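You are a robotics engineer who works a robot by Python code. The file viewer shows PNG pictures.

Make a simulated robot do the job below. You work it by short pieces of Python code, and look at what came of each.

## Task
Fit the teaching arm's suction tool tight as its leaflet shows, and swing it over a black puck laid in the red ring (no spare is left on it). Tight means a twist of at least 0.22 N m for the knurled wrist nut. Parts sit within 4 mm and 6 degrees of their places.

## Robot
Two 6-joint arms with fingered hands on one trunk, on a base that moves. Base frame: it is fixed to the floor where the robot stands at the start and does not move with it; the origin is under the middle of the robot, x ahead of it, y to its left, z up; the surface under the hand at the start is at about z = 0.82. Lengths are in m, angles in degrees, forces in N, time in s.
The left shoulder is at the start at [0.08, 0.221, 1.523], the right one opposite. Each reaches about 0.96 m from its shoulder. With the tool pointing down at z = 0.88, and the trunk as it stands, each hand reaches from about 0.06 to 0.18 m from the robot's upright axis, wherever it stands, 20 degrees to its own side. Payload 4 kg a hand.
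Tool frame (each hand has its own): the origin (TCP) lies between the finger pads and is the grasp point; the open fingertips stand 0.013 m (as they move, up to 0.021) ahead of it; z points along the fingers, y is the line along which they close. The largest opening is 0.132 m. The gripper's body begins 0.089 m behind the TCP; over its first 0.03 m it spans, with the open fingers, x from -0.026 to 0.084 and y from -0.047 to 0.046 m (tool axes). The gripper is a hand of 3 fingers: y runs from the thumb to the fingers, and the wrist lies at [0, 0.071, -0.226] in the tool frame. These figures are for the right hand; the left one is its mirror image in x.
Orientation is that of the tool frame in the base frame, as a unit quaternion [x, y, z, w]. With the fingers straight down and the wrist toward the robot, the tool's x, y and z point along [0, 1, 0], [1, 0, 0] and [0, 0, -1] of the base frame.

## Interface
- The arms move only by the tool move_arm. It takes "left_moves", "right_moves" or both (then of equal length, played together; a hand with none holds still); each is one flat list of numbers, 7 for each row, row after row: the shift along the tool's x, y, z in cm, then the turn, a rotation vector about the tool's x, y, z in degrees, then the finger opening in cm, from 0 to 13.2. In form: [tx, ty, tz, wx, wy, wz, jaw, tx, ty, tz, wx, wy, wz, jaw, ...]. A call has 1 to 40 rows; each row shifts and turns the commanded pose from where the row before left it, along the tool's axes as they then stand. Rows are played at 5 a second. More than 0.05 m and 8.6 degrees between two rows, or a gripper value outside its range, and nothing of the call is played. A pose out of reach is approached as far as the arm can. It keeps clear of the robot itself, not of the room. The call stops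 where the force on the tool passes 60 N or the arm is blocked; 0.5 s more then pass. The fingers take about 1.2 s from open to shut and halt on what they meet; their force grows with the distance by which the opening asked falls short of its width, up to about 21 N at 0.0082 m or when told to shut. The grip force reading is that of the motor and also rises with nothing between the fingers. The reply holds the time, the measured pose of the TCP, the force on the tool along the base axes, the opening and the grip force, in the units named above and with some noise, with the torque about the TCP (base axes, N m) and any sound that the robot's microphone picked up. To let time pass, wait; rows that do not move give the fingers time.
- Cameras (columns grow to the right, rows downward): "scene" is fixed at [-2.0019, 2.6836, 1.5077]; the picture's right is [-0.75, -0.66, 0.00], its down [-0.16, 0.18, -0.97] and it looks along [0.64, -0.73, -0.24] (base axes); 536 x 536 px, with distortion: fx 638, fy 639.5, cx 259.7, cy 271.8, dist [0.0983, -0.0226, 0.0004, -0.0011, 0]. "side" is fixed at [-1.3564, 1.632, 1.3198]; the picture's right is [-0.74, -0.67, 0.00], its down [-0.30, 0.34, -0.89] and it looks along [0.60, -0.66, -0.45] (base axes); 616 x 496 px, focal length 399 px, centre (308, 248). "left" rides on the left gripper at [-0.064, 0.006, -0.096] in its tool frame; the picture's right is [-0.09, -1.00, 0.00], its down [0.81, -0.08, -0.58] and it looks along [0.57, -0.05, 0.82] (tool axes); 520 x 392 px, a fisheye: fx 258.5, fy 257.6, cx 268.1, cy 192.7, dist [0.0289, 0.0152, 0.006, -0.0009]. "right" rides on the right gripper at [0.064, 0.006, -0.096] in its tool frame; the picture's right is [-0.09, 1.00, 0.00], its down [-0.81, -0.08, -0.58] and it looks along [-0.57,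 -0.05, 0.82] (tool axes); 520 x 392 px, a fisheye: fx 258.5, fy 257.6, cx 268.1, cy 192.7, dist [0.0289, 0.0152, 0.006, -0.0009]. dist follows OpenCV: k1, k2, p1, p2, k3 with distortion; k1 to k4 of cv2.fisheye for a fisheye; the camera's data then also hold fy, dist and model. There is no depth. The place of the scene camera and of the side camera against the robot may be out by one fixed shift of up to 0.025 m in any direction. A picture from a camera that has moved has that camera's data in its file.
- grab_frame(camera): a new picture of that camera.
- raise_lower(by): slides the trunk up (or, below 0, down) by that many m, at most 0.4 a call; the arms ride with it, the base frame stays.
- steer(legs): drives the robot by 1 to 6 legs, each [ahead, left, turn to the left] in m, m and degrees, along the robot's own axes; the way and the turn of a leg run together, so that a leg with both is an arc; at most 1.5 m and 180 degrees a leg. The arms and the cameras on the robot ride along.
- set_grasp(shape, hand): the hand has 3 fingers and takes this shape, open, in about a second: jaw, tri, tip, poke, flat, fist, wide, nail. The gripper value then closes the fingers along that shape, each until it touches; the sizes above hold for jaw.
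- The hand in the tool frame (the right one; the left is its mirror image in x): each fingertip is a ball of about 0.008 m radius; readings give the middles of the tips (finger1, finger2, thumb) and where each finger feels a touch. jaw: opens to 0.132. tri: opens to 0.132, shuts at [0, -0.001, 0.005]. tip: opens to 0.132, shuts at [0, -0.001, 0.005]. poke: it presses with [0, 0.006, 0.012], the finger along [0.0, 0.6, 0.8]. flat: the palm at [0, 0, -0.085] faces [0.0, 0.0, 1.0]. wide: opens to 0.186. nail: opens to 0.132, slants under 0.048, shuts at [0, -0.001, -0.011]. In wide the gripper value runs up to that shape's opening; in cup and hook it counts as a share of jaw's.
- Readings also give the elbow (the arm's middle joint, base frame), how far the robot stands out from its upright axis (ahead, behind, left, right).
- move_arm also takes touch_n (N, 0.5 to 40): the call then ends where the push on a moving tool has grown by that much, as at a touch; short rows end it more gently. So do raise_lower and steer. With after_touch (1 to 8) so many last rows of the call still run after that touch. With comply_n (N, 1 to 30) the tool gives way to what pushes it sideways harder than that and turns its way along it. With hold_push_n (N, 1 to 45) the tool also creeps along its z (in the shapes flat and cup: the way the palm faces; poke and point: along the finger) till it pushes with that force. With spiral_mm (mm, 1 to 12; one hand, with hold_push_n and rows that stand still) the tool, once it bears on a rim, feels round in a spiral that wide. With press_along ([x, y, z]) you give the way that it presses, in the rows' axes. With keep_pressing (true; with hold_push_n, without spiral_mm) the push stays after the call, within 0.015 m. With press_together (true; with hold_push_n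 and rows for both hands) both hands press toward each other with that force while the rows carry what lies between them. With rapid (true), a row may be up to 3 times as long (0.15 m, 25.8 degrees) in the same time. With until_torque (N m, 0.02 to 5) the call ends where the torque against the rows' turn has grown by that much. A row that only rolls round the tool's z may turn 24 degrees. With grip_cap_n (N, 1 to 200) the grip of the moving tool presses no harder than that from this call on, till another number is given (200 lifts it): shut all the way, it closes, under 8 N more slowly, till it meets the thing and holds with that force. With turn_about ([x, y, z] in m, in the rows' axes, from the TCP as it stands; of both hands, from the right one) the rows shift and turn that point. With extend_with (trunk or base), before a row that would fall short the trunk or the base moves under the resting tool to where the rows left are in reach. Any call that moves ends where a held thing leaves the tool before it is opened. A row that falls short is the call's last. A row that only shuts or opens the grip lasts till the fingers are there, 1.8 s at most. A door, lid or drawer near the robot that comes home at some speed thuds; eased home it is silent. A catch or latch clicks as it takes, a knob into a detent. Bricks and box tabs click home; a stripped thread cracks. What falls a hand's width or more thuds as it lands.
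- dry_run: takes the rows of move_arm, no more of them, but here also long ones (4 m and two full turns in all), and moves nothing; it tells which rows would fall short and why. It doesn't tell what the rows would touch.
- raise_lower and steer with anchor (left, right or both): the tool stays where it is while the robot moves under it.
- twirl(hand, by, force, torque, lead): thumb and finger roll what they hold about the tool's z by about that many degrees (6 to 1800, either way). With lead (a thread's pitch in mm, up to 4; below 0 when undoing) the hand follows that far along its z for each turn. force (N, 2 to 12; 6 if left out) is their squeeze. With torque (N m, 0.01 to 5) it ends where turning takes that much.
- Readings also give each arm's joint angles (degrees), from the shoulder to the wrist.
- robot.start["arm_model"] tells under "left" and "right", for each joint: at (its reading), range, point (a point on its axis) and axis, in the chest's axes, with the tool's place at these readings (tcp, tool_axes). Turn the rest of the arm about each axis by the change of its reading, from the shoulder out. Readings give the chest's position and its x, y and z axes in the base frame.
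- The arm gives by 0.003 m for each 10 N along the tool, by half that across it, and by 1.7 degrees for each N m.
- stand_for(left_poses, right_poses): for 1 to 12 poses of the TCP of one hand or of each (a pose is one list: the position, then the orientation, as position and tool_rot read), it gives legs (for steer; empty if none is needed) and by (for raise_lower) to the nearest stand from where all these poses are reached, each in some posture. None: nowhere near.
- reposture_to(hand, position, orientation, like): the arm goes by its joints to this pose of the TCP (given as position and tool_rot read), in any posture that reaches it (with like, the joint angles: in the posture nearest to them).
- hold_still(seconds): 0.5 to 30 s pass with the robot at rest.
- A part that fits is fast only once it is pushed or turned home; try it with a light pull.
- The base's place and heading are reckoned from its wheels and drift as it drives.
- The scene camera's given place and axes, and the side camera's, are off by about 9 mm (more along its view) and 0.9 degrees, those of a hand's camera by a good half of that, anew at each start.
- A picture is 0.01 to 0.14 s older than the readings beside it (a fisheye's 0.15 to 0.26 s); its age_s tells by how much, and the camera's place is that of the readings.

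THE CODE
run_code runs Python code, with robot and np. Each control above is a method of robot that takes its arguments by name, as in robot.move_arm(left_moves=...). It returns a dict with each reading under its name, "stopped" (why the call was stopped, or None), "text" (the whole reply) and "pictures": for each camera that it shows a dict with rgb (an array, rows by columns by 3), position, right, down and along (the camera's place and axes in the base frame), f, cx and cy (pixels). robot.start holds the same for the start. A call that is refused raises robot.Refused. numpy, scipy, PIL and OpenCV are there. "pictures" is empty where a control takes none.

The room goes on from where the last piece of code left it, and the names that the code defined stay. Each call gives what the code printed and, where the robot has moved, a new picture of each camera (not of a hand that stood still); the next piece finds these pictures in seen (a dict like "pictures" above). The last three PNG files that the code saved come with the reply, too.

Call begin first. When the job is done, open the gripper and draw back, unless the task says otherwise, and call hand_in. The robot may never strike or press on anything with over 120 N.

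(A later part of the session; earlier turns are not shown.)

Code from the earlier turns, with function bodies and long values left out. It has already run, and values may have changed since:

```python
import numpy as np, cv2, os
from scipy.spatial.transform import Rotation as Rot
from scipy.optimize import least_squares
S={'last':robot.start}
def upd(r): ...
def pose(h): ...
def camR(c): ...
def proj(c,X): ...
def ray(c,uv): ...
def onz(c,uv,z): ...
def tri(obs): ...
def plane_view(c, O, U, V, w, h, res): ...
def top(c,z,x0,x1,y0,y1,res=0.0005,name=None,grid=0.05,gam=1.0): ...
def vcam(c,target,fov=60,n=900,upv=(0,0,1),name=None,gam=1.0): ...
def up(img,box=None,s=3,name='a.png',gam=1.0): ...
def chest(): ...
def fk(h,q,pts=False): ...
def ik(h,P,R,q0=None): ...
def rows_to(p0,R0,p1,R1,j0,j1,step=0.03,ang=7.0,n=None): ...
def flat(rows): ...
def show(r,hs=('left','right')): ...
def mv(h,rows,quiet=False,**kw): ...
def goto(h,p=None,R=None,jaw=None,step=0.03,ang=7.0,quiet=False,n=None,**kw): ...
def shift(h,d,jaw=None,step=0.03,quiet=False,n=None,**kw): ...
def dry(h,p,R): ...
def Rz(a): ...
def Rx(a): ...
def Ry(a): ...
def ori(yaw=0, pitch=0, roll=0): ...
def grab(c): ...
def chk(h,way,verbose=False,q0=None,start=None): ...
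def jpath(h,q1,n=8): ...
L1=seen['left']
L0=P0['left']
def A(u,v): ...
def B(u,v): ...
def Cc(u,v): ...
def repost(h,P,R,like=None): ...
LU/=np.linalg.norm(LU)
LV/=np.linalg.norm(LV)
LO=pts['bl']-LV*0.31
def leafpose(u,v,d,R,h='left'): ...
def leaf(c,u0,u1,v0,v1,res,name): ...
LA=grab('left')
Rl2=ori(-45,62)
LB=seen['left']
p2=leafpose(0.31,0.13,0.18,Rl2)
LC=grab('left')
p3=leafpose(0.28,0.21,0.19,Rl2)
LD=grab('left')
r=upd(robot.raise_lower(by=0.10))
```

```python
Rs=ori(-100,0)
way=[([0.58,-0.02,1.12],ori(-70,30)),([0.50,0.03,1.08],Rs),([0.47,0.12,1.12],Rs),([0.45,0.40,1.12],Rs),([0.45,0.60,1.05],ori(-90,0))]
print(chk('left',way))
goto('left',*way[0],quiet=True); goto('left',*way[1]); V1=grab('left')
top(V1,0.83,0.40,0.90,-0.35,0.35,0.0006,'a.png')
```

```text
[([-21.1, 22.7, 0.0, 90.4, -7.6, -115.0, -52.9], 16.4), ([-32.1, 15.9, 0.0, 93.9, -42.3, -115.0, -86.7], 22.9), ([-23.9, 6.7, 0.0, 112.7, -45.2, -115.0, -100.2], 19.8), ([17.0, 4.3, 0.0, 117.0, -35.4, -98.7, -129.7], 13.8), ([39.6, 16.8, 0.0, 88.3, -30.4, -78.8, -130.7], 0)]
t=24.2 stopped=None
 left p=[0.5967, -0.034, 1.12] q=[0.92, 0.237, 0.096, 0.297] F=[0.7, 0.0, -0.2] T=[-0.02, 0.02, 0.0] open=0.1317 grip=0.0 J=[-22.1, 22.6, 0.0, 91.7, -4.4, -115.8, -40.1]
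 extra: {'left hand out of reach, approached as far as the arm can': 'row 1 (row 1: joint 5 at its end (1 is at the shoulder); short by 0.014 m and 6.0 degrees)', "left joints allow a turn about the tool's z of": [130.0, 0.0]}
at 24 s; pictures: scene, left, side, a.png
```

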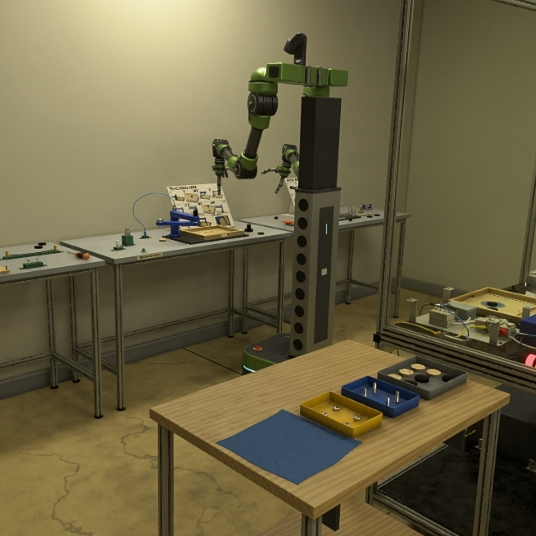

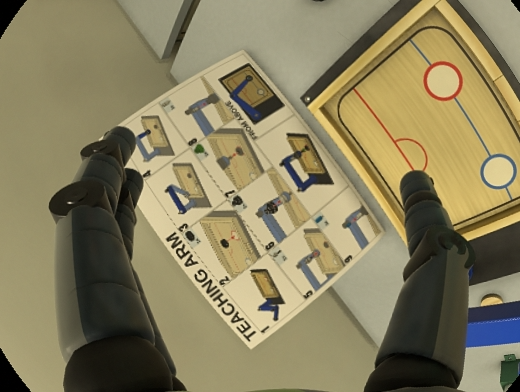

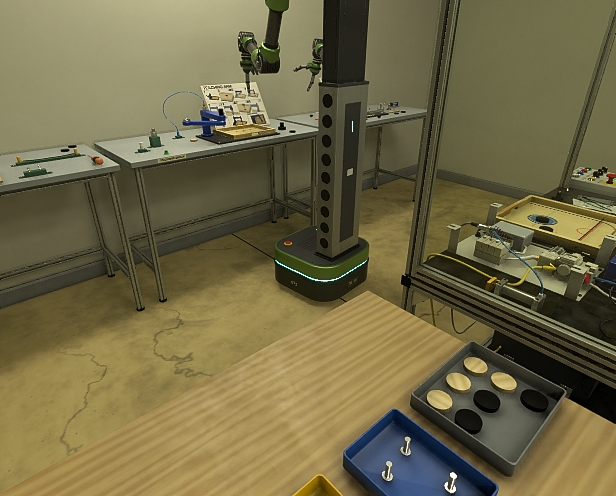

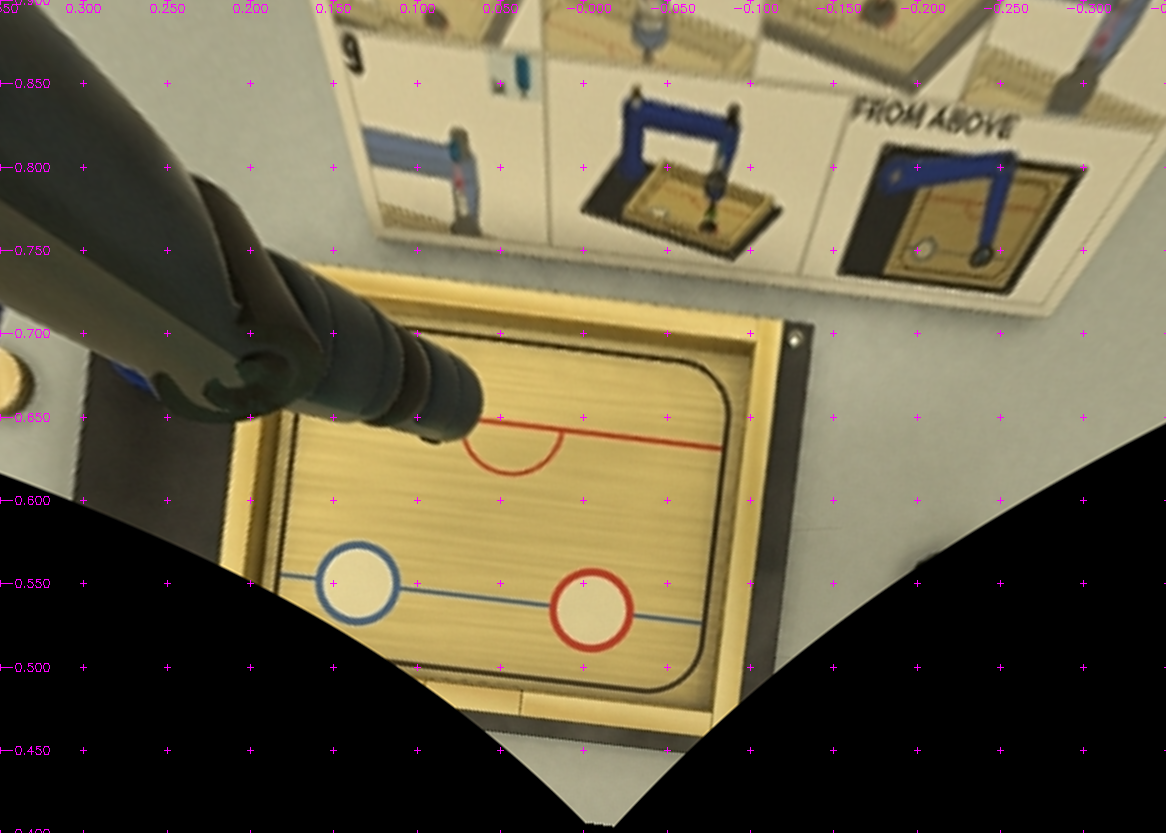

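```python
def go(h,way,jaw=None,tol=2.0,**kw):
    if isinstance(way,tuple): way=[way]
    c=chk(h,way)
    if max(w for q,w in c)>tol:
        print('NOT MOVED',c); raise RuntimeError('path infeasible')
    for i,(p,R) in enumerate(way):
        k=dict(kw); 
        if i<len(way)-1: k['quiet']=True
        r=goto(h,p,R,jaw,**k)
        if r['stopped'] or any('out of reach' in x for x in r): 
            print('ENDED EARLY'); show(r,(h,)); break
    return r
way=[([0.58,-0.02,1.05],ori(-65,38)),([0.53,0.03,1.03],ori(-110,15)),([0.50,0.05,1.04],ori(-115,0))]
print(chk('left',way))
way2=[([0.48,0.10,1.09],ori(-120,0)),([0.45,0.40,1.10],ori(-110,0)),([0.45,0.60,1.05],ori(-90,0))]
print(chk('left',way+way2))
```

```text
[([-19.5, 18.2, 0.0, 85.7, -1.4, -105.4, -45.8], 0), ([-24.1, 17.5, 0.0, 85.9, -25.7, -103.9, -92.1], 0), ([-31.0, 12.2, 0.0, 93.2, -41.5, -105.6, -95.6], 0)]
[([-19.5, 18.2, 0.0, 85.7, -1.4, -105.4, -45.8], 0), ([-24.1, 17.5, 0.0, 85.9, -25.7, -103.9, -92.1], 0), ([-31.0, 12.2, 0.0, 93.2, -41.5, -105.6, -95.6], 0), ([-26.5, 7.0, 0.0, 108.5, -42.1, -107.2, -109.5], 0), ([18.0, 1.2, 0.0, 117.2, -30.4, -91.0, -136.2], 0), ([39.8, 16.5, 0.0, 88.9, -30.3, -78.9, -131.0], 0)]
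at 24 s; pictures: none, as the robot has not moved
```

```python
go('left',way); V2=grab('left')
go('left',way2[0]); V3=grab('left')
go('left',([0.46,0.25,1.10],ori(-115,0))); V4=grab('left')
up(V2,None,2,'a.png');up(V3,None,2,'b.png');up(V4,None,2,'c.png')
```

```text
t=28.7 stopped=None
 left p=[0.4994, 0.0523, 1.041] q=[0.976, -0.217, -0.001, 0.0] F=[0.4, -0.1, -0.3] T=[0.02, -0.03, 0.02] open=0.1317 grip=0.0 J=[-30.8, 11.5, 0.0, 94.3, -41.6, -105.6, -96.0]
 extra: {"left joints allow a turn about the tool's z of": [80.0, -10.0]}
t=29.8 stopped=None
 left p=[0.477, 0.0983, 1.0878] q=[0.966, -0.257, -0.001, 0.001] F=[-0.4, 0.8, -0.5] T=[-0.03, -0.03, 0.04] open=0.1317 grip=0.1 J=[-26.8, 6.3, 0.0, 109.3, -42.2, -107.4, -109.1]
 extra: {"left joints allow a turn about the tool's z of": [70.0, -10.0]}
t=31.6 stopped=None
 left p=[0.4628, 0.2513, 1.0993] q=[0.976, -0.218, 0.002, -0.001] F=[0.0, -0.9, -0.8] T=[-0.01, -0.04, 0.01] open=0.1317 grip=0.1 J=[-5.5, -0.6, 0.0, 119.4, -38.0, -99.9, -122.9]
 extra: {"left joints allow a turn about the tool's z of": [50.0, -20.0]}
at 32 s; pictures: scene, left, side, a.png, b.png, c.png
```

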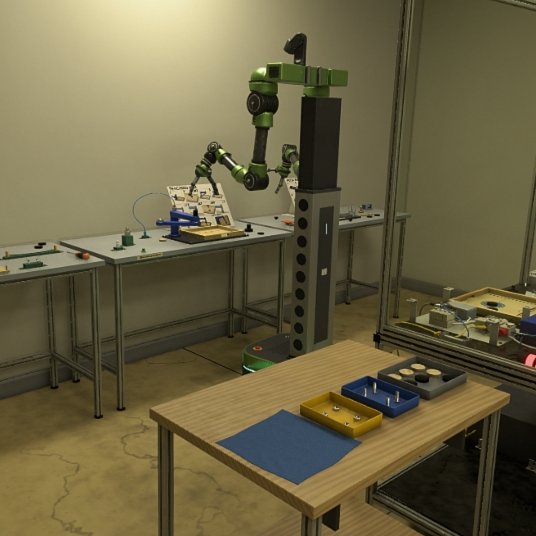

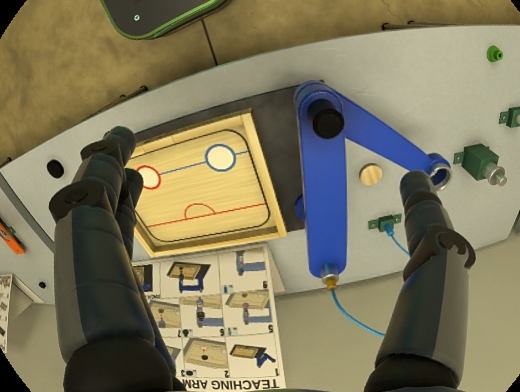

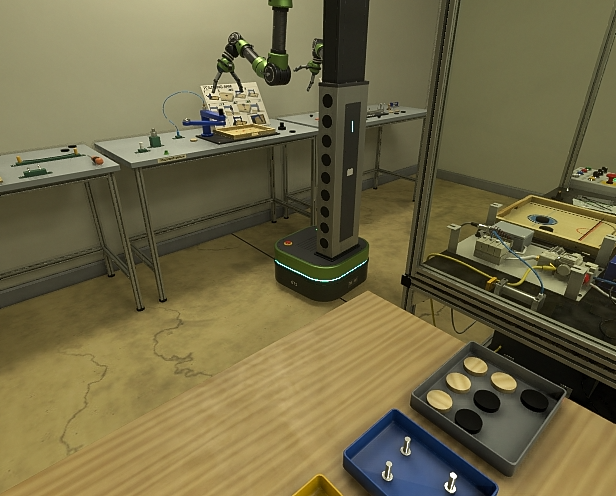

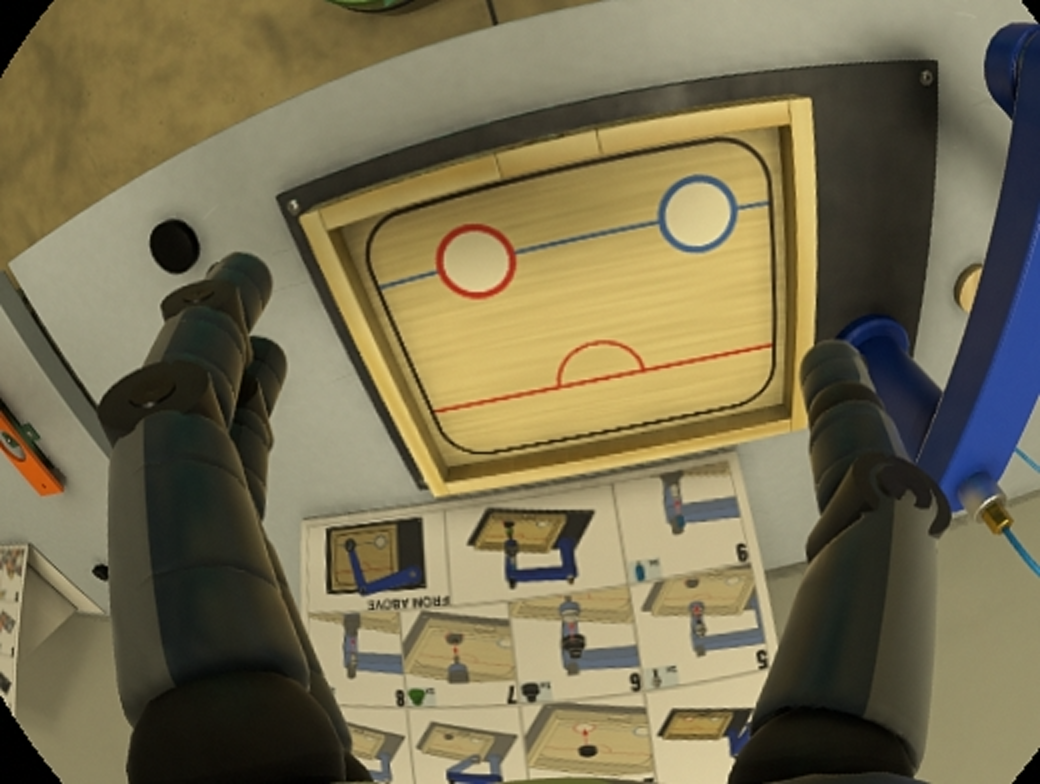

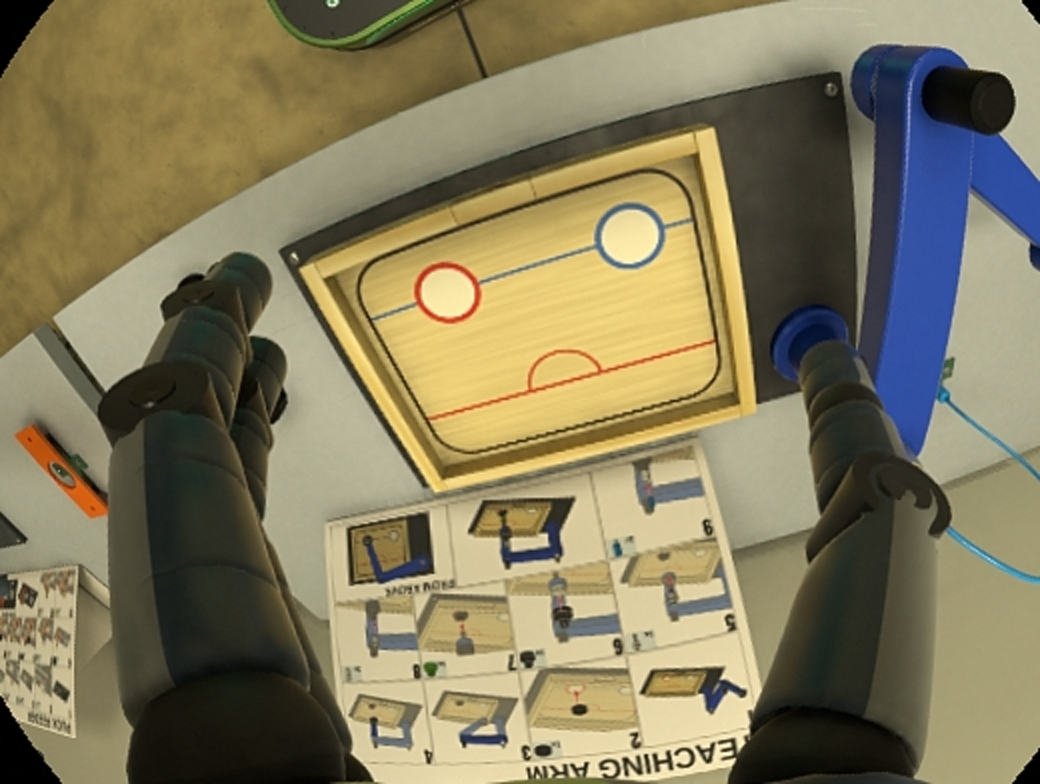

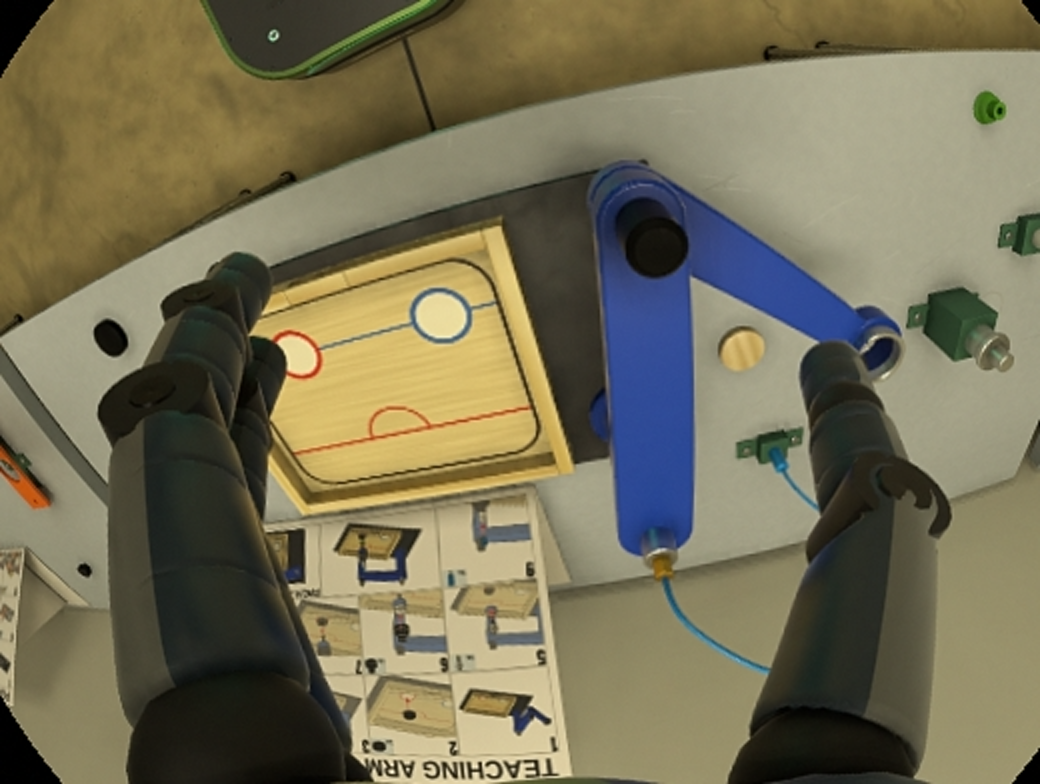

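```python
go('left',way2[1]); V5=grab('left')
go('left',([0.50,0.58,1.05],ori(-100,0))); V6=grab('left')
up(V5,None,2,'a.png');up(V6,None,2,'b.png'); top(V6,0.82,0.4,0.95,0.25,0.9,0.0006,'c.png')
```

```text
t=33.4 stopped=None
 left p=[0.4519, 0.4009, 1.1006] q=[0.985, -0.175, -0.001, -0.002] F=[-0.2, -0.2, 0.7] T=[0.0, 0.0, -0.03] open=0.1317 grip=0.1 J=[18.1, 1.1, 0.0, 117.6, -30.5, -91.1, -136.5]
 extra: {"left joints allow a turn about the tool's z of": [30.0, -40.0]}
t=36.2 stopped=None
 left p=[0.4985, 0.5753, 1.0515] q=[0.996, -0.088, 0.001, -0.001] F=[-0.3, 0.3, 0.2] T=[-0.01, 0.03, -0.03] open=0.1317 grip=0.0 J=[35.3, 18.4, 0.0, 86.6, -27.6, -75.8, -135.5]
 extra: {"left joints allow a turn about the tool's z of": [30.0, -70.0]}
at 36 s; pictures: scene, left, side, a.png, b.png, c.png
```

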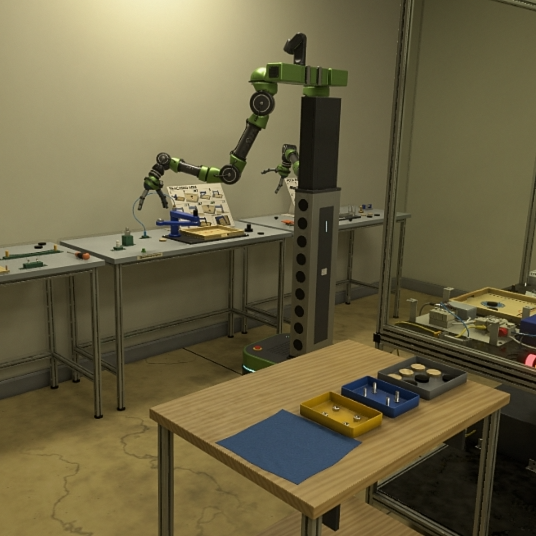

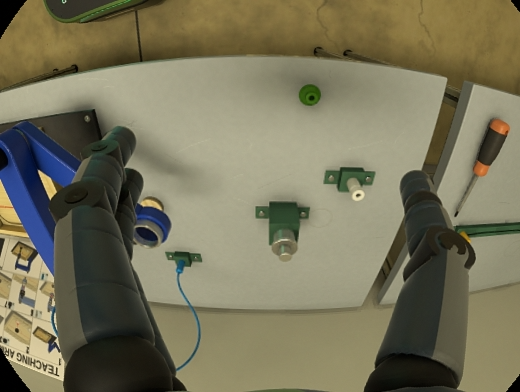

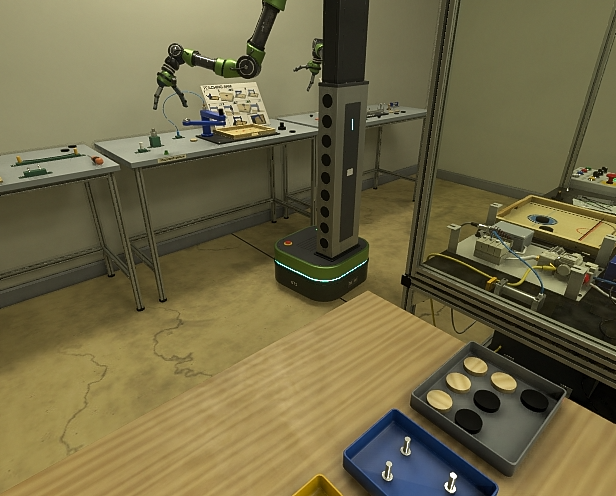

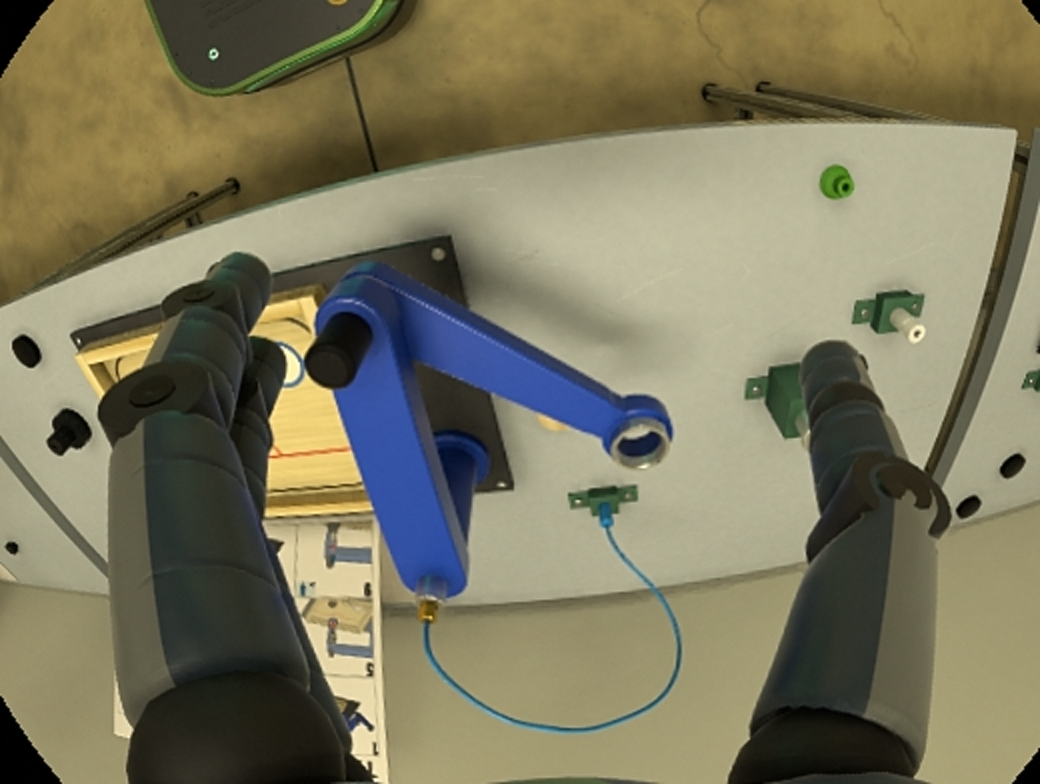

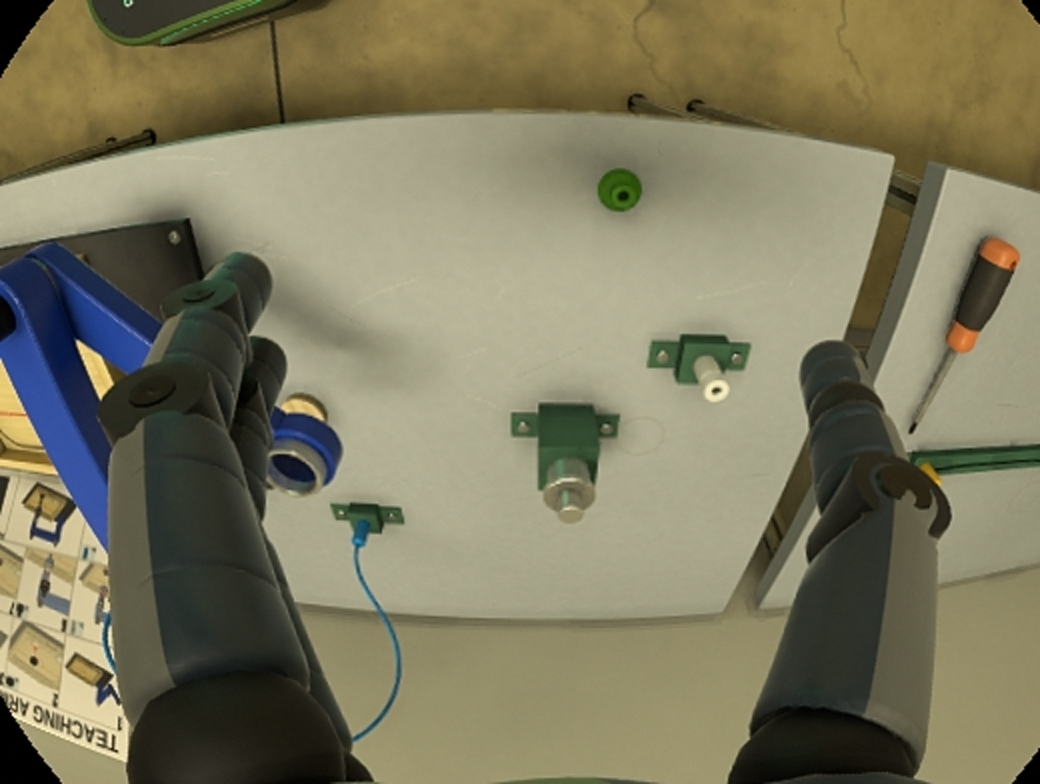

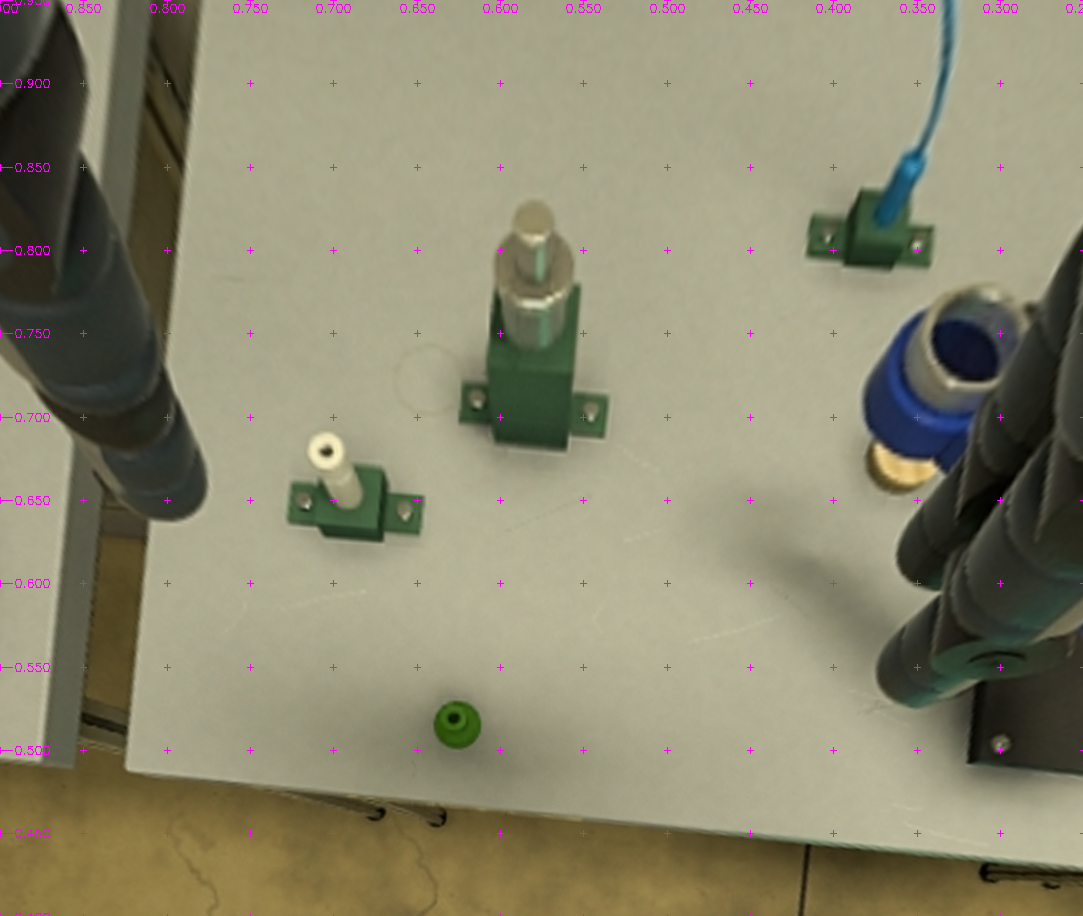

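```python
CAL={'left':np.zeros(6),'right':np.zeros(6)}
def corr(c,x):
    R=camR(c); U,_,Vt=np.linalg.svd(R); R=U@Vt
    R2=Rot.from_rotvec(x[3:6]).as_matrix().T@R
    d=dict(c); d['position']=np.array(c['position'])+R.T@x[:3]; d['right'],d['down'],d['along']=R2; return d
def fmask(h):
    m=np.ones((392,520),np.uint8)
    if h=='left':
        cv2.fillPoly(m,[np.array([(112,120),(140,128),(148,185),(135,250),(185,392),(55,392),(45,200),(75,140)])],0)
        cv2.fillPoly(m,[np.array([(398,165),(435,165),(480,240),(475,392),(360,392),(395,270)])],0)
    else:
        cv2.fillPoly(m,[np.array([(118,180),(155,180),(160,290),(200,392),(100,392),(82,270)])],0)
        cv2.fillPoly(m,[np.array([(412,138),(445,138),(505,215),(498,392),(378,392),(412,260),(400,185)])],0)
    m[380:]=0; m[:3]=0; m[:,:3]=0; m[:,-3:]=0
    yy,xx=np.mgrid[:392,:520]; m[np.hypot(xx-268,yy-193)>285]=0
    return m
FM={h:fmask(h) for h in CAL}
def visible(c,h,X):
    uv=proj(c,X); 
    if (uv<0).any() or (uv[:,0]>519).any() or (uv[:,1]>391).any(): return False
    return FM[h][uv[:,1].astype(int),uv[:,0].astype(int)].all()
def gray(im):
    g=im.astype(np.float32).mean(2); return g
def match(patches,views,res=0.0004,mar=0.010,thr=0.75):
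    obs=[]
    for pi,(C,U,V,s) in enumerate(patches):
        N=np.cross(U,V); vis=[]
        for vi,(h,c0) in enumerate(views):
            c=corr(c0,CAL[h]); g=np.array([C+U*a*(s/2+.003)+V*b*(s/2+.003) for a in(-1,0,1) for b in(-1,0,1)])
            d=c['position']-C; dist=np.linalg.norm(d); cs=abs(d@N)/dist
            if visible(c,h,g) and cs>0.5 and dist<0.55: vis.append((dist/cs*(1 if h=='left' else 1.5),vi,c))
        if len(vis)<2: continue
        vis.sort(key=lambda t:t[0]); n=int(round(s/res)); m=int(round(mar/res))
        ref=gray(plane_view(vis[0][2],C-(U+V)*(n-1)/2*res,U,V,n*res+1e-9,n*res+1e-9,res))
        ref=cv2.GaussianBlur(ref,(0,0),1.5)
        if ref.std()<6: continue
        o=[]
        for _,vi,c in vis:
            im=gray(plane_view(c,C-(U+V)*((n-1)/2+m)*res,U,V,(n+2*m)*res+1e-9,(n+2*m)*res+1e-9,res)); im=cv2.GaussianBlur(im,(0,0),1.0)
            sc=cv2.matchTemplate(im,ref,cv2.TM_CCOEFF_NORMED); _,mx,_,(x,y)=cv2.minMaxLoc(sc)
            if mx<thr or x in(0,2*m) or y in(0,2*m): continue
            dx=(sc[y,x-1]-sc[y,x+1])/(2*(sc[y,x-1]-2*mx+sc[y,x+1])); dy=(sc[y-1,x]-sc[y+1,x])/(2*(sc[y-1,x]-2*mx+sc[y+1,x]))
            X=C+U*(x+dx-m)*res+V*(y+dy-m)*res; o.append((pi,vi,proj(c,X)[0]))
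        if len(o)>=2: obs+=o
    return obs
def ba(patches,views,obs,hs=('left',),pv=(0.0006,0.0015)):
    ids=sorted(set(o[0] for o in obs)); ix={p:i for i,p in enumerate(ids)}; nv=len(views)
    x0=np.r_[np.concatenate([CAL[h] for h in hs]),np.zeros(6*nv),np.concatenate([patches[p][0] for p in ids])]
    byv={vi:(np.array([ix[o[0]] for o in obs if o[1]==vi],int),np.array([o[2] for o in obs if o[1]==vi])) for vi in range(nv)}
    k=6*len(hs)
    def f(x,det=False):
        X=x[k+6*nv:].reshape(-1,3); out=[]
        for vi,(h,c0) in enumerate(views):
            I,uv=byv[vi]
            if len(I)==0: continue
            cal=x[6*hs.index(h):6*hs.index(h)+6] if h in hs else CAL[h]
            e=proj(corr(c0,cal+x[k+6*vi:k+6*vi+6]),X[I])-uv; out.append(e.ravel()/0.3)
            if det: print(vi,h,len(I),'rms px %.2f'%np.sqrt((e**2).mean()),'dv',x[k+6*vi:k+6*vi+3]*1000,np.degrees(x[k+6*vi+3:k+6*vi+6]))
        out.append((x[k:k+6*nv].reshape(-1,6)/np.array([pv[0]]*3+[pv[1]]*3)).ravel())
        out.append((x[:k].reshape(-1,6)/np.array([.005]*3+[.009]*3)).ravel())
        return np.concatenate(out)
    s=least_squares(f,x0,loss='soft_l1',f_scale=2.0,x_scale=0.001,max_nfev=30); f(s.x,True)
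    cov=np.linalg.inv(s.jac.T@s.jac); sd=np.sqrt(np.diag(cov))
    for i,h in enumerate(hs):
        CAL[h]=s.x[6*i:6*i+6]; print(h,CAL[h][:3]*1000,np.degrees(CAL[h][3:]),'sd',sd[6*i:6*i+3]*1000,np.degrees(sd[6*i+3:6*i+6]))
    return {p:s.x[k+6*nv:].reshape(-1,3)[ix[p]] for p in ids}
views=[('left',c) for c in(L0,L1,LA,LB,LC,LD,V1,V2,V3,V4,V5,V6)]
EX=np.array([1.,0,0]);EY=np.array([0,1.,0]);EZ=np.array([0,0,1.])
patches=[]
for u,v in[(.03,.02),(.1,.02),(.17,.02),(.22,.02),(.04,.075),(.075,.095),(.115,.055),(.16,.095),(.205,.055),(.25,.07),(.27,.1),(.32,.055),(.38,.07),(.06,.175),(.1,.14),(.115,.145),(.16,.175),(.205,.145),(.26,.195),(.31,.145),(.365,.175),(.405,.145),(.06,.265),(.1,.23),(.16,.24),(.205,.265),(.16,.275),(.29,.23),(.33,.23),(.30,.255),(.36,.285),(.35,.245)]:
    patches.append([LO+LU*u+LV*v,LU,LV,0.03])
nL=len(patches)
for p,s in[((.535,-.005,.83),.06),((.551,.135,.83),.06),((.632,.042,.83),.07),((.696,-.127,.825),.016),((.503,.30,.825),.016),((.752,.28,.825),.016),((.455,-.105,.825),.016)]:
    patches.append([np.array(p),-EY,-EX,s])
for it in range(2):
    obs=match(patches,views); print(len(obs))
    Xs=ba(patches,views,obs)
    for p,X in Xs.items(): patches[p][0]=X
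for p in Xs:
    if p>=nL: print(p,Xs[p],sum(o[0]==p for o in obs))
```

```text
141
0 left 7 rms px 0.05 dv [0.1134 0.0549 0.0037] [ 0.0078  0.0288 -0.0334]
1 left 9 rms px 0.05 dv [0.1087 0.0087 0.3099] [-0.019   0.0149  0.0019]
2 left 13 rms px 0.06 dv [0.5276 0.2547 0.5924] [-0.0158  0.0123  0.0321]
3 left 14 rms px 0.07 dv [-0.2374  0.0758 -1.3067] [ 0.0346 -0.0058  0.0647]
4 left 10 rms px 0.06 dv [ 2.3989 -0.048  -0.162 ] [0.0142 0.0589 0.0348]
5 left 13 rms px 0.07 dv [-1.8868 -1.0631  0.4498] [ 0.0774 -0.0605  0.0544]
6 left 29 rms px 0.08 dv [-0.7562  0.7494 -0.7351] [-0.1958 -0.0463 -0.8022]
7 left 21 rms px 0.08 dv [ 0.085  -0.047   0.3604] [ 0.0092 -0.0481 -0.1186]
8 left 20 rms px 0.07 dv [ 0.5487 -0.1054 -0.0454] [0.0134 0.1431 0.0922]
9 left 4 rms px 0.11 dv [-0.788  -0.292   0.2098] [ 0.0806 -0.1404  0.0586]
10 left 1 rms px 0.13 dv [ 0.1757  0.3031 -0.0448] [-0.0595  0.0324 -0.0102]
left [-0.6192  2.7621  3.4154] [ 0.0679 -0.3667  0.302 ] sd [0.7856 0.6781 1.0252] [0.0793 0.0915 0.1101]
147
0 left 6 rms px 0.05 dv [0.0972 0.0575 0.0156] [ 0.0131  0.0306 -0.0413]
1 left 10 rms px 0.07 dv [ 0.1575 -0.0088  0.4168] [-0.0122  0.0049  0.0237]
2 left 14 rms px 0.06 dv [0.5235 0.2781 0.6271] [-0.0224  0.0112  0.0246]
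3 left 13 rms px 0.07 dv [-0.2374  0.0612 -1.2186] [ 0.0235 -0.0061  0.0576]
4 left 10 rms px 0.06 dv [ 2.3472 -0.0782 -0.192 ] [0.02   0.0632 0.0423]
5 left 13 rms px 0.06 dv [-1.8967 -1.0623  0.413 ] [ 0.0858 -0.0602  0.0636]
6 left 30 rms px 0.08 dv [-0.7448  0.7488 -0.8208] [-0.2019 -0.0428 -0.7958]
7 left 22 rms px 0.07 dv [ 0.0888 -0.0349  0.3036] [ 0.0033 -0.0549 -0.1165]
8 left 22 rms px 0.08 dv [ 0.5247 -0.0918 -0.0693] [0.0106 0.149  0.0889]
9 left 6 rms px 0.09 dv [-0.8176 -0.2844  0.2384] [ 0.0868 -0.1301  0.0418]
10 left 1 rms px 0.13 dv [ 0.179   0.3084 -0.0451] [-0.0605  0.033  -0.0104]
left [-0.5353  2.7212  3.4846] [ 0.0721 -0.3843  0.2882] sd [0.8042 0.6615 1.0393] [0.0811 0.0925 0.1092]
32 [ 0.5364 -0.0077  0.8332] 3
33 [0.5523 0.1297 0.8327] 4
34 [0.6341 0.0481 0.8323] 4
37 [0.753  0.2784 0.829 ] 2
at 36 s; pictures: none, as the robot has not moved
```

```python
import time
VIEWS={}
def look(h,name=None,wait=0.8,n=1):
    if wait: upd(robot.hold_still(seconds=wait))
    cs=[]
    for i in range(n):
        r=robot.grab_frame(camera=h); cs.append(r['pictures'][h])
    c=dict(cs[0])
    if n>1:
        c['rgb']=np.mean([x['rgb'] for x in cs],0).round().astype(np.uint8)
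        for k in('position','right','down','along'): c[k]=np.mean([x[k] for x in cs],0)
    c['tcp']=pose(h); c['h']=h; c['base']=S['last'].get('robot x, y, heading')
    if name: VIEWS[name]=c
    return c
def K(c): 
    if isinstance(c,str): c=VIEWS[c]
    return corr(c,CAL[c['h']])
for i in range(5):
    r=upd(robot.hold_still(seconds=0.5)); c=grab('left'); print(r['left_position'],r['left_tool_rot'],r['left_ft_force'],r['left_torque'],c['position'],c['along'],r['chest position'],r['robot x, y, heading'])
r=robot.grab_frame(camera='left'); print(r.keys()); print(r['text'])
c=look('left','s1',n=3)
```

```text
[0.4986, 0.5752, 1.0514] [0.996, -0.088, 0.001, -0.001] [0.1, -0.1, -0.3] [-0.02, -0.02, 0.01] [0.4347 0.5808 1.1471] [ 0.5719 -0.0508 -0.8188] [0.0038, 0.0008, 1.5694] [0.0007, -0.003, 0.0]
[0.4986, 0.5752, 1.0514] [0.996, -0.088, 0.001, -0.001] [-1.0, 0.5, 0.1] [0.0, 0.0, 0.0] [0.4346 0.5808 1.1471] [ 0.5719 -0.0508 -0.8188] [0.0038, 0.0007, 1.5694] [0.0007, -0.003, 0.0]
[0.4986, 0.5752, 1.0514] [0.996, -0.088, 0.001, -0.001] [0.7, -0.4, 0.9] [0.0, 0.0, 0.04] [0.4347 0.5808 1.1472] [ 0.5719 -0.0508 -0.8187] [0.0038, 0.0007, 1.5694] [0.0007, -0.003, 0.0]
[0.4986, 0.5752, 1.0514] [0.996, -0.088, 0.001, -0.001] [0.3, 0.0, 0.5] [-0.01, -0.01, 0.02] [0.4346 0.5808 1.1471] [ 0.5719 -0.0508 -0.8187] [0.0038, 0.0007, 1.5694] [0.0007, -0.003, 0.0]
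[0.4986, 0.5752, 1.0514] [0.996, -0.088, 0.001, -0.001] [0.2, 0.0, -0.2] [0.04, -0.02, -0.03] [0.4346 0.5808 1.1471] [ 0.5719 -0.0508 -0.8187] [0.0038, 0.0007, 1.5694] [0.0007, -0.003, 0.0]
dict_keys(['stopped', 'text', 'taken', 'pictures'])
taken
at 40 s; pictures: scene, side
```

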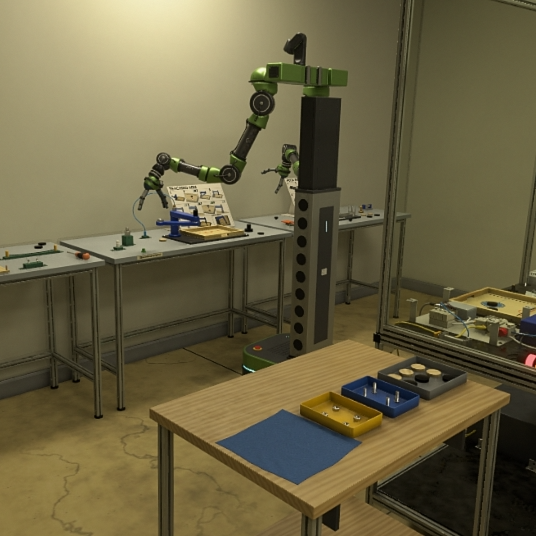

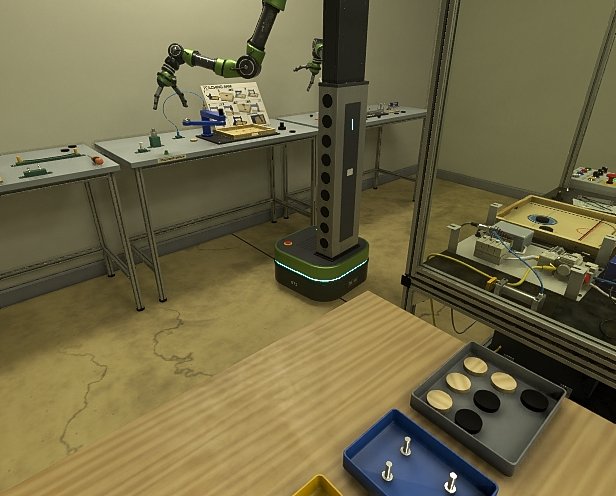

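```python
ws=[([0.50,0.64,0.90],ori(-90,0)),([0.57,0.65,0.95],ori(-55,0)),([0.62,0.62,0.98],ori(-115,0))]
print(chk('left',ws))
for i,w in enumerate(ws):
    go('left',w,quiet=True); c=look('left','s%d'%(i+2),n=3); up(c,None,2.2,'abc'[i]+'.png')
```

```text
[([39.5, 33.3, 0.0, 36.9, -40.5, -49.9, -108.3], 0), ([35.3, 51.9, 0.0, 12.1, -43.9, -64.6, -70.2], 24.9), ([33.1, 58.5, 0.0, 2.0, -39.8, -32.6, -119.4], 20.4)]
NOT MOVED [([35.3, 51.6, 0.0, 12.1, -44.1, -64.1, -69.9], 26.5)]
Traceback (most recent call last):
  File "code21", line 5, in <module>
    go('left',w,quiet=True); c=look('left','s%d'%(i+2),n=3); up(c,None,2.2,'abc'[i]+'.png')
    ~~^^^^^^^^^^^^^^^^^^^^^
  File "code16", line 6, in go
    print('NOT MOVED',c); raise RuntimeError('path infeasible')
                          ^^^^^^^^^^^^^^^^^^^^^^^^^^^^^^^^^^^^^
RuntimeError: path infeasible
at 42 s; pictures: scene, left, side, a.png
```

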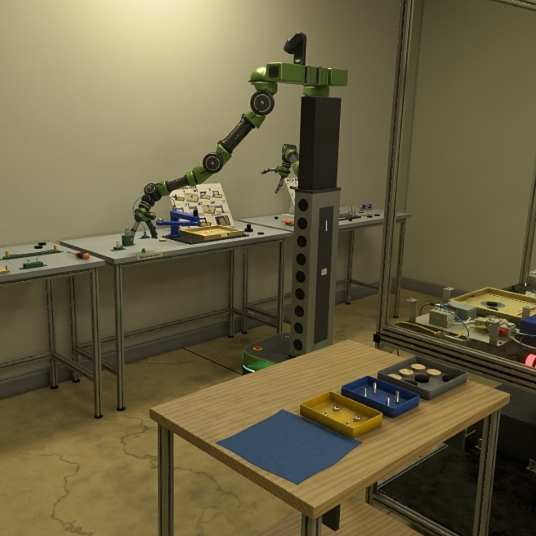

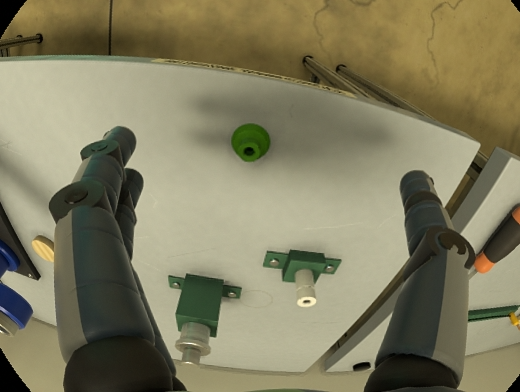

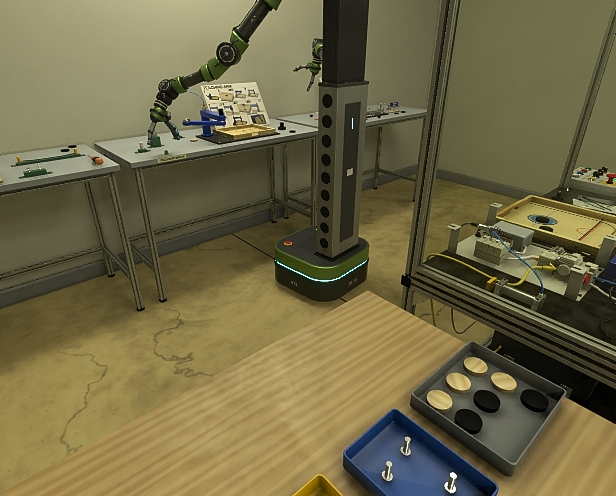

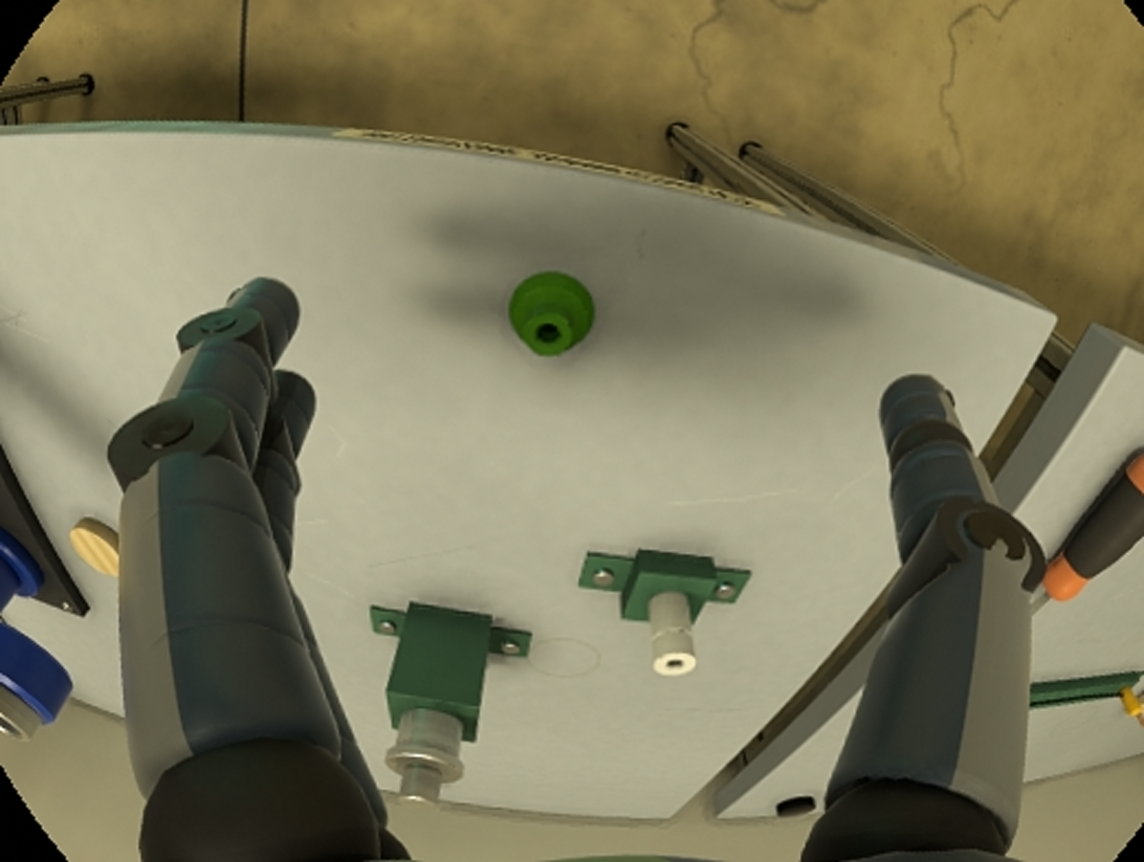

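```python
def with_chest(cp,fn):
    old=S['last']; d=dict(old); d['chest position']=list(cp); d['chest axes']=np.eye(3).tolist(); S['last']=d
    try: return fn()
    finally: S['last']=old
def feas(h,p,R,yaw=0):
    for q0 in([0,20,0,80,0,-80,np.clip(yaw*(1 if h=='left' else -1),-160,160)],):
        q,e=ik(h,np.array(p),R,q0)
        if e<1 and q[3]>30: return q
    return None
def yawrange(h,p):
    ok=[y for y in range(-210,211,15) if feas(h,p,ori(y,0),y) is not None and abs(feas(h,p,ori(y,0),y)[6]-y*(1 if h=='left' else -1))<100]
    s='';prev=None
    for y in ok:
        if prev is None or y-prev>15: s+=(' ..%d | '%prev if prev is not None else '')+'%d'%y
        prev=y
    return s+(' ..%d'%prev if prev is not None else 'none')
T=[('right','puck',(0.45,-0.23,0.83)),('right','ring',(0.536,-0.008,0.84)),('right','nut',(0.536,-0.008,0.98)),('left','wrist',(0.536,-0.008,1.0)),('left','knob0',(0.48,0.29,1.0)),('left','knob1',(0.75,0.0,1.0)),('left','spindle',(0.70,0.58,0.91)),('left','filter',(0.643,0.688,0.86)),('left','plug',(0.81,0.37,0.87))]
t=time.time()
for cp in[(0.10,0.05,1.50),(0.12,0.08,1.45)]:
    print(cp)
    for h,n,p in T: print('  ',h,n,with_chest(cp,lambda:yawrange(h,p)))
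print(time.time()-t)
```

```text
(0.1, 0.05, 1.5)
   right puck -180 ..-75 | 45 ..150
   right ring -150 ..-30 | 75 ..195
   right nut -135 ..-60 | 120 ..195
   left wrist -210 ..-120 | 45 ..135
   left knob0 -165 ..-90 | 105 ..165
   left knob1 -195 ..-105 | 60 ..135
   left spindle -135 ..-75 | 135 ..195
   left filter -120 ..-105 | 180 ..210
   left plug -165 ..-150 | 165 ..180
(0.12, 0.08, 1.45)
   right puck -195 ..-90 | 60 ..150
   right ring -150 ..-45 | 90 ..195
   right nut -150 ..-75 | 120 ..180
   left wrist -210 ..-135 | 60 ..120
   left knob0 -165 ..-105 | 105 ..165
   left knob1 -195 ..-90 | 30 ..135
   left spindle -135 ..-15 | 75 ..195
   left filter -120 ..-45 | 120 ..210
   left plug -165 ..-90 | 105 ..180
37.21813893318176
at 42 s; pictures: none, as the robot has not moved
```

```python
go('left',([0.42,0.56,1.06],ori(-100,0)),quiet=True)
r=upd(robot.steer(legs=[[0.12,0.08,0]])); show(r); print(r['robot x, y, heading'],r['chest position'])
c=look('left','t1',n=3); up(c,None,2.2,'a.png')
```

```text
t=46.5 stopped=None
 left p=[0.5346, 0.6458, 1.0628] q=[0.997, -0.083, -0.003, 0.002] F=[0.7, -1.0, -1.1] T=[-0.03, -0.03, 0.02] open=0.1317 grip=0.0 J=[40.0, 8.3, 0.0, 101.7, -25.1, -78.8, -141.8]
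 right p=[0.6683, -0.34, 1.1136] q=[0.582, 0.695, 0.325, 0.27] F=[0.4, 0.7, 0.2] T=[0.03, -0.01, -0.01] open=0.1318 grip=0.1 J=[33.0, 6.8, 0.0, 108.0, 7.3, -107.4, -40.2]
[0.1202, 0.0808, 0.4] [0.1189, 0.0803, 1.5721]
at 47 s; pictures: scene, right, left, side, a.png
```

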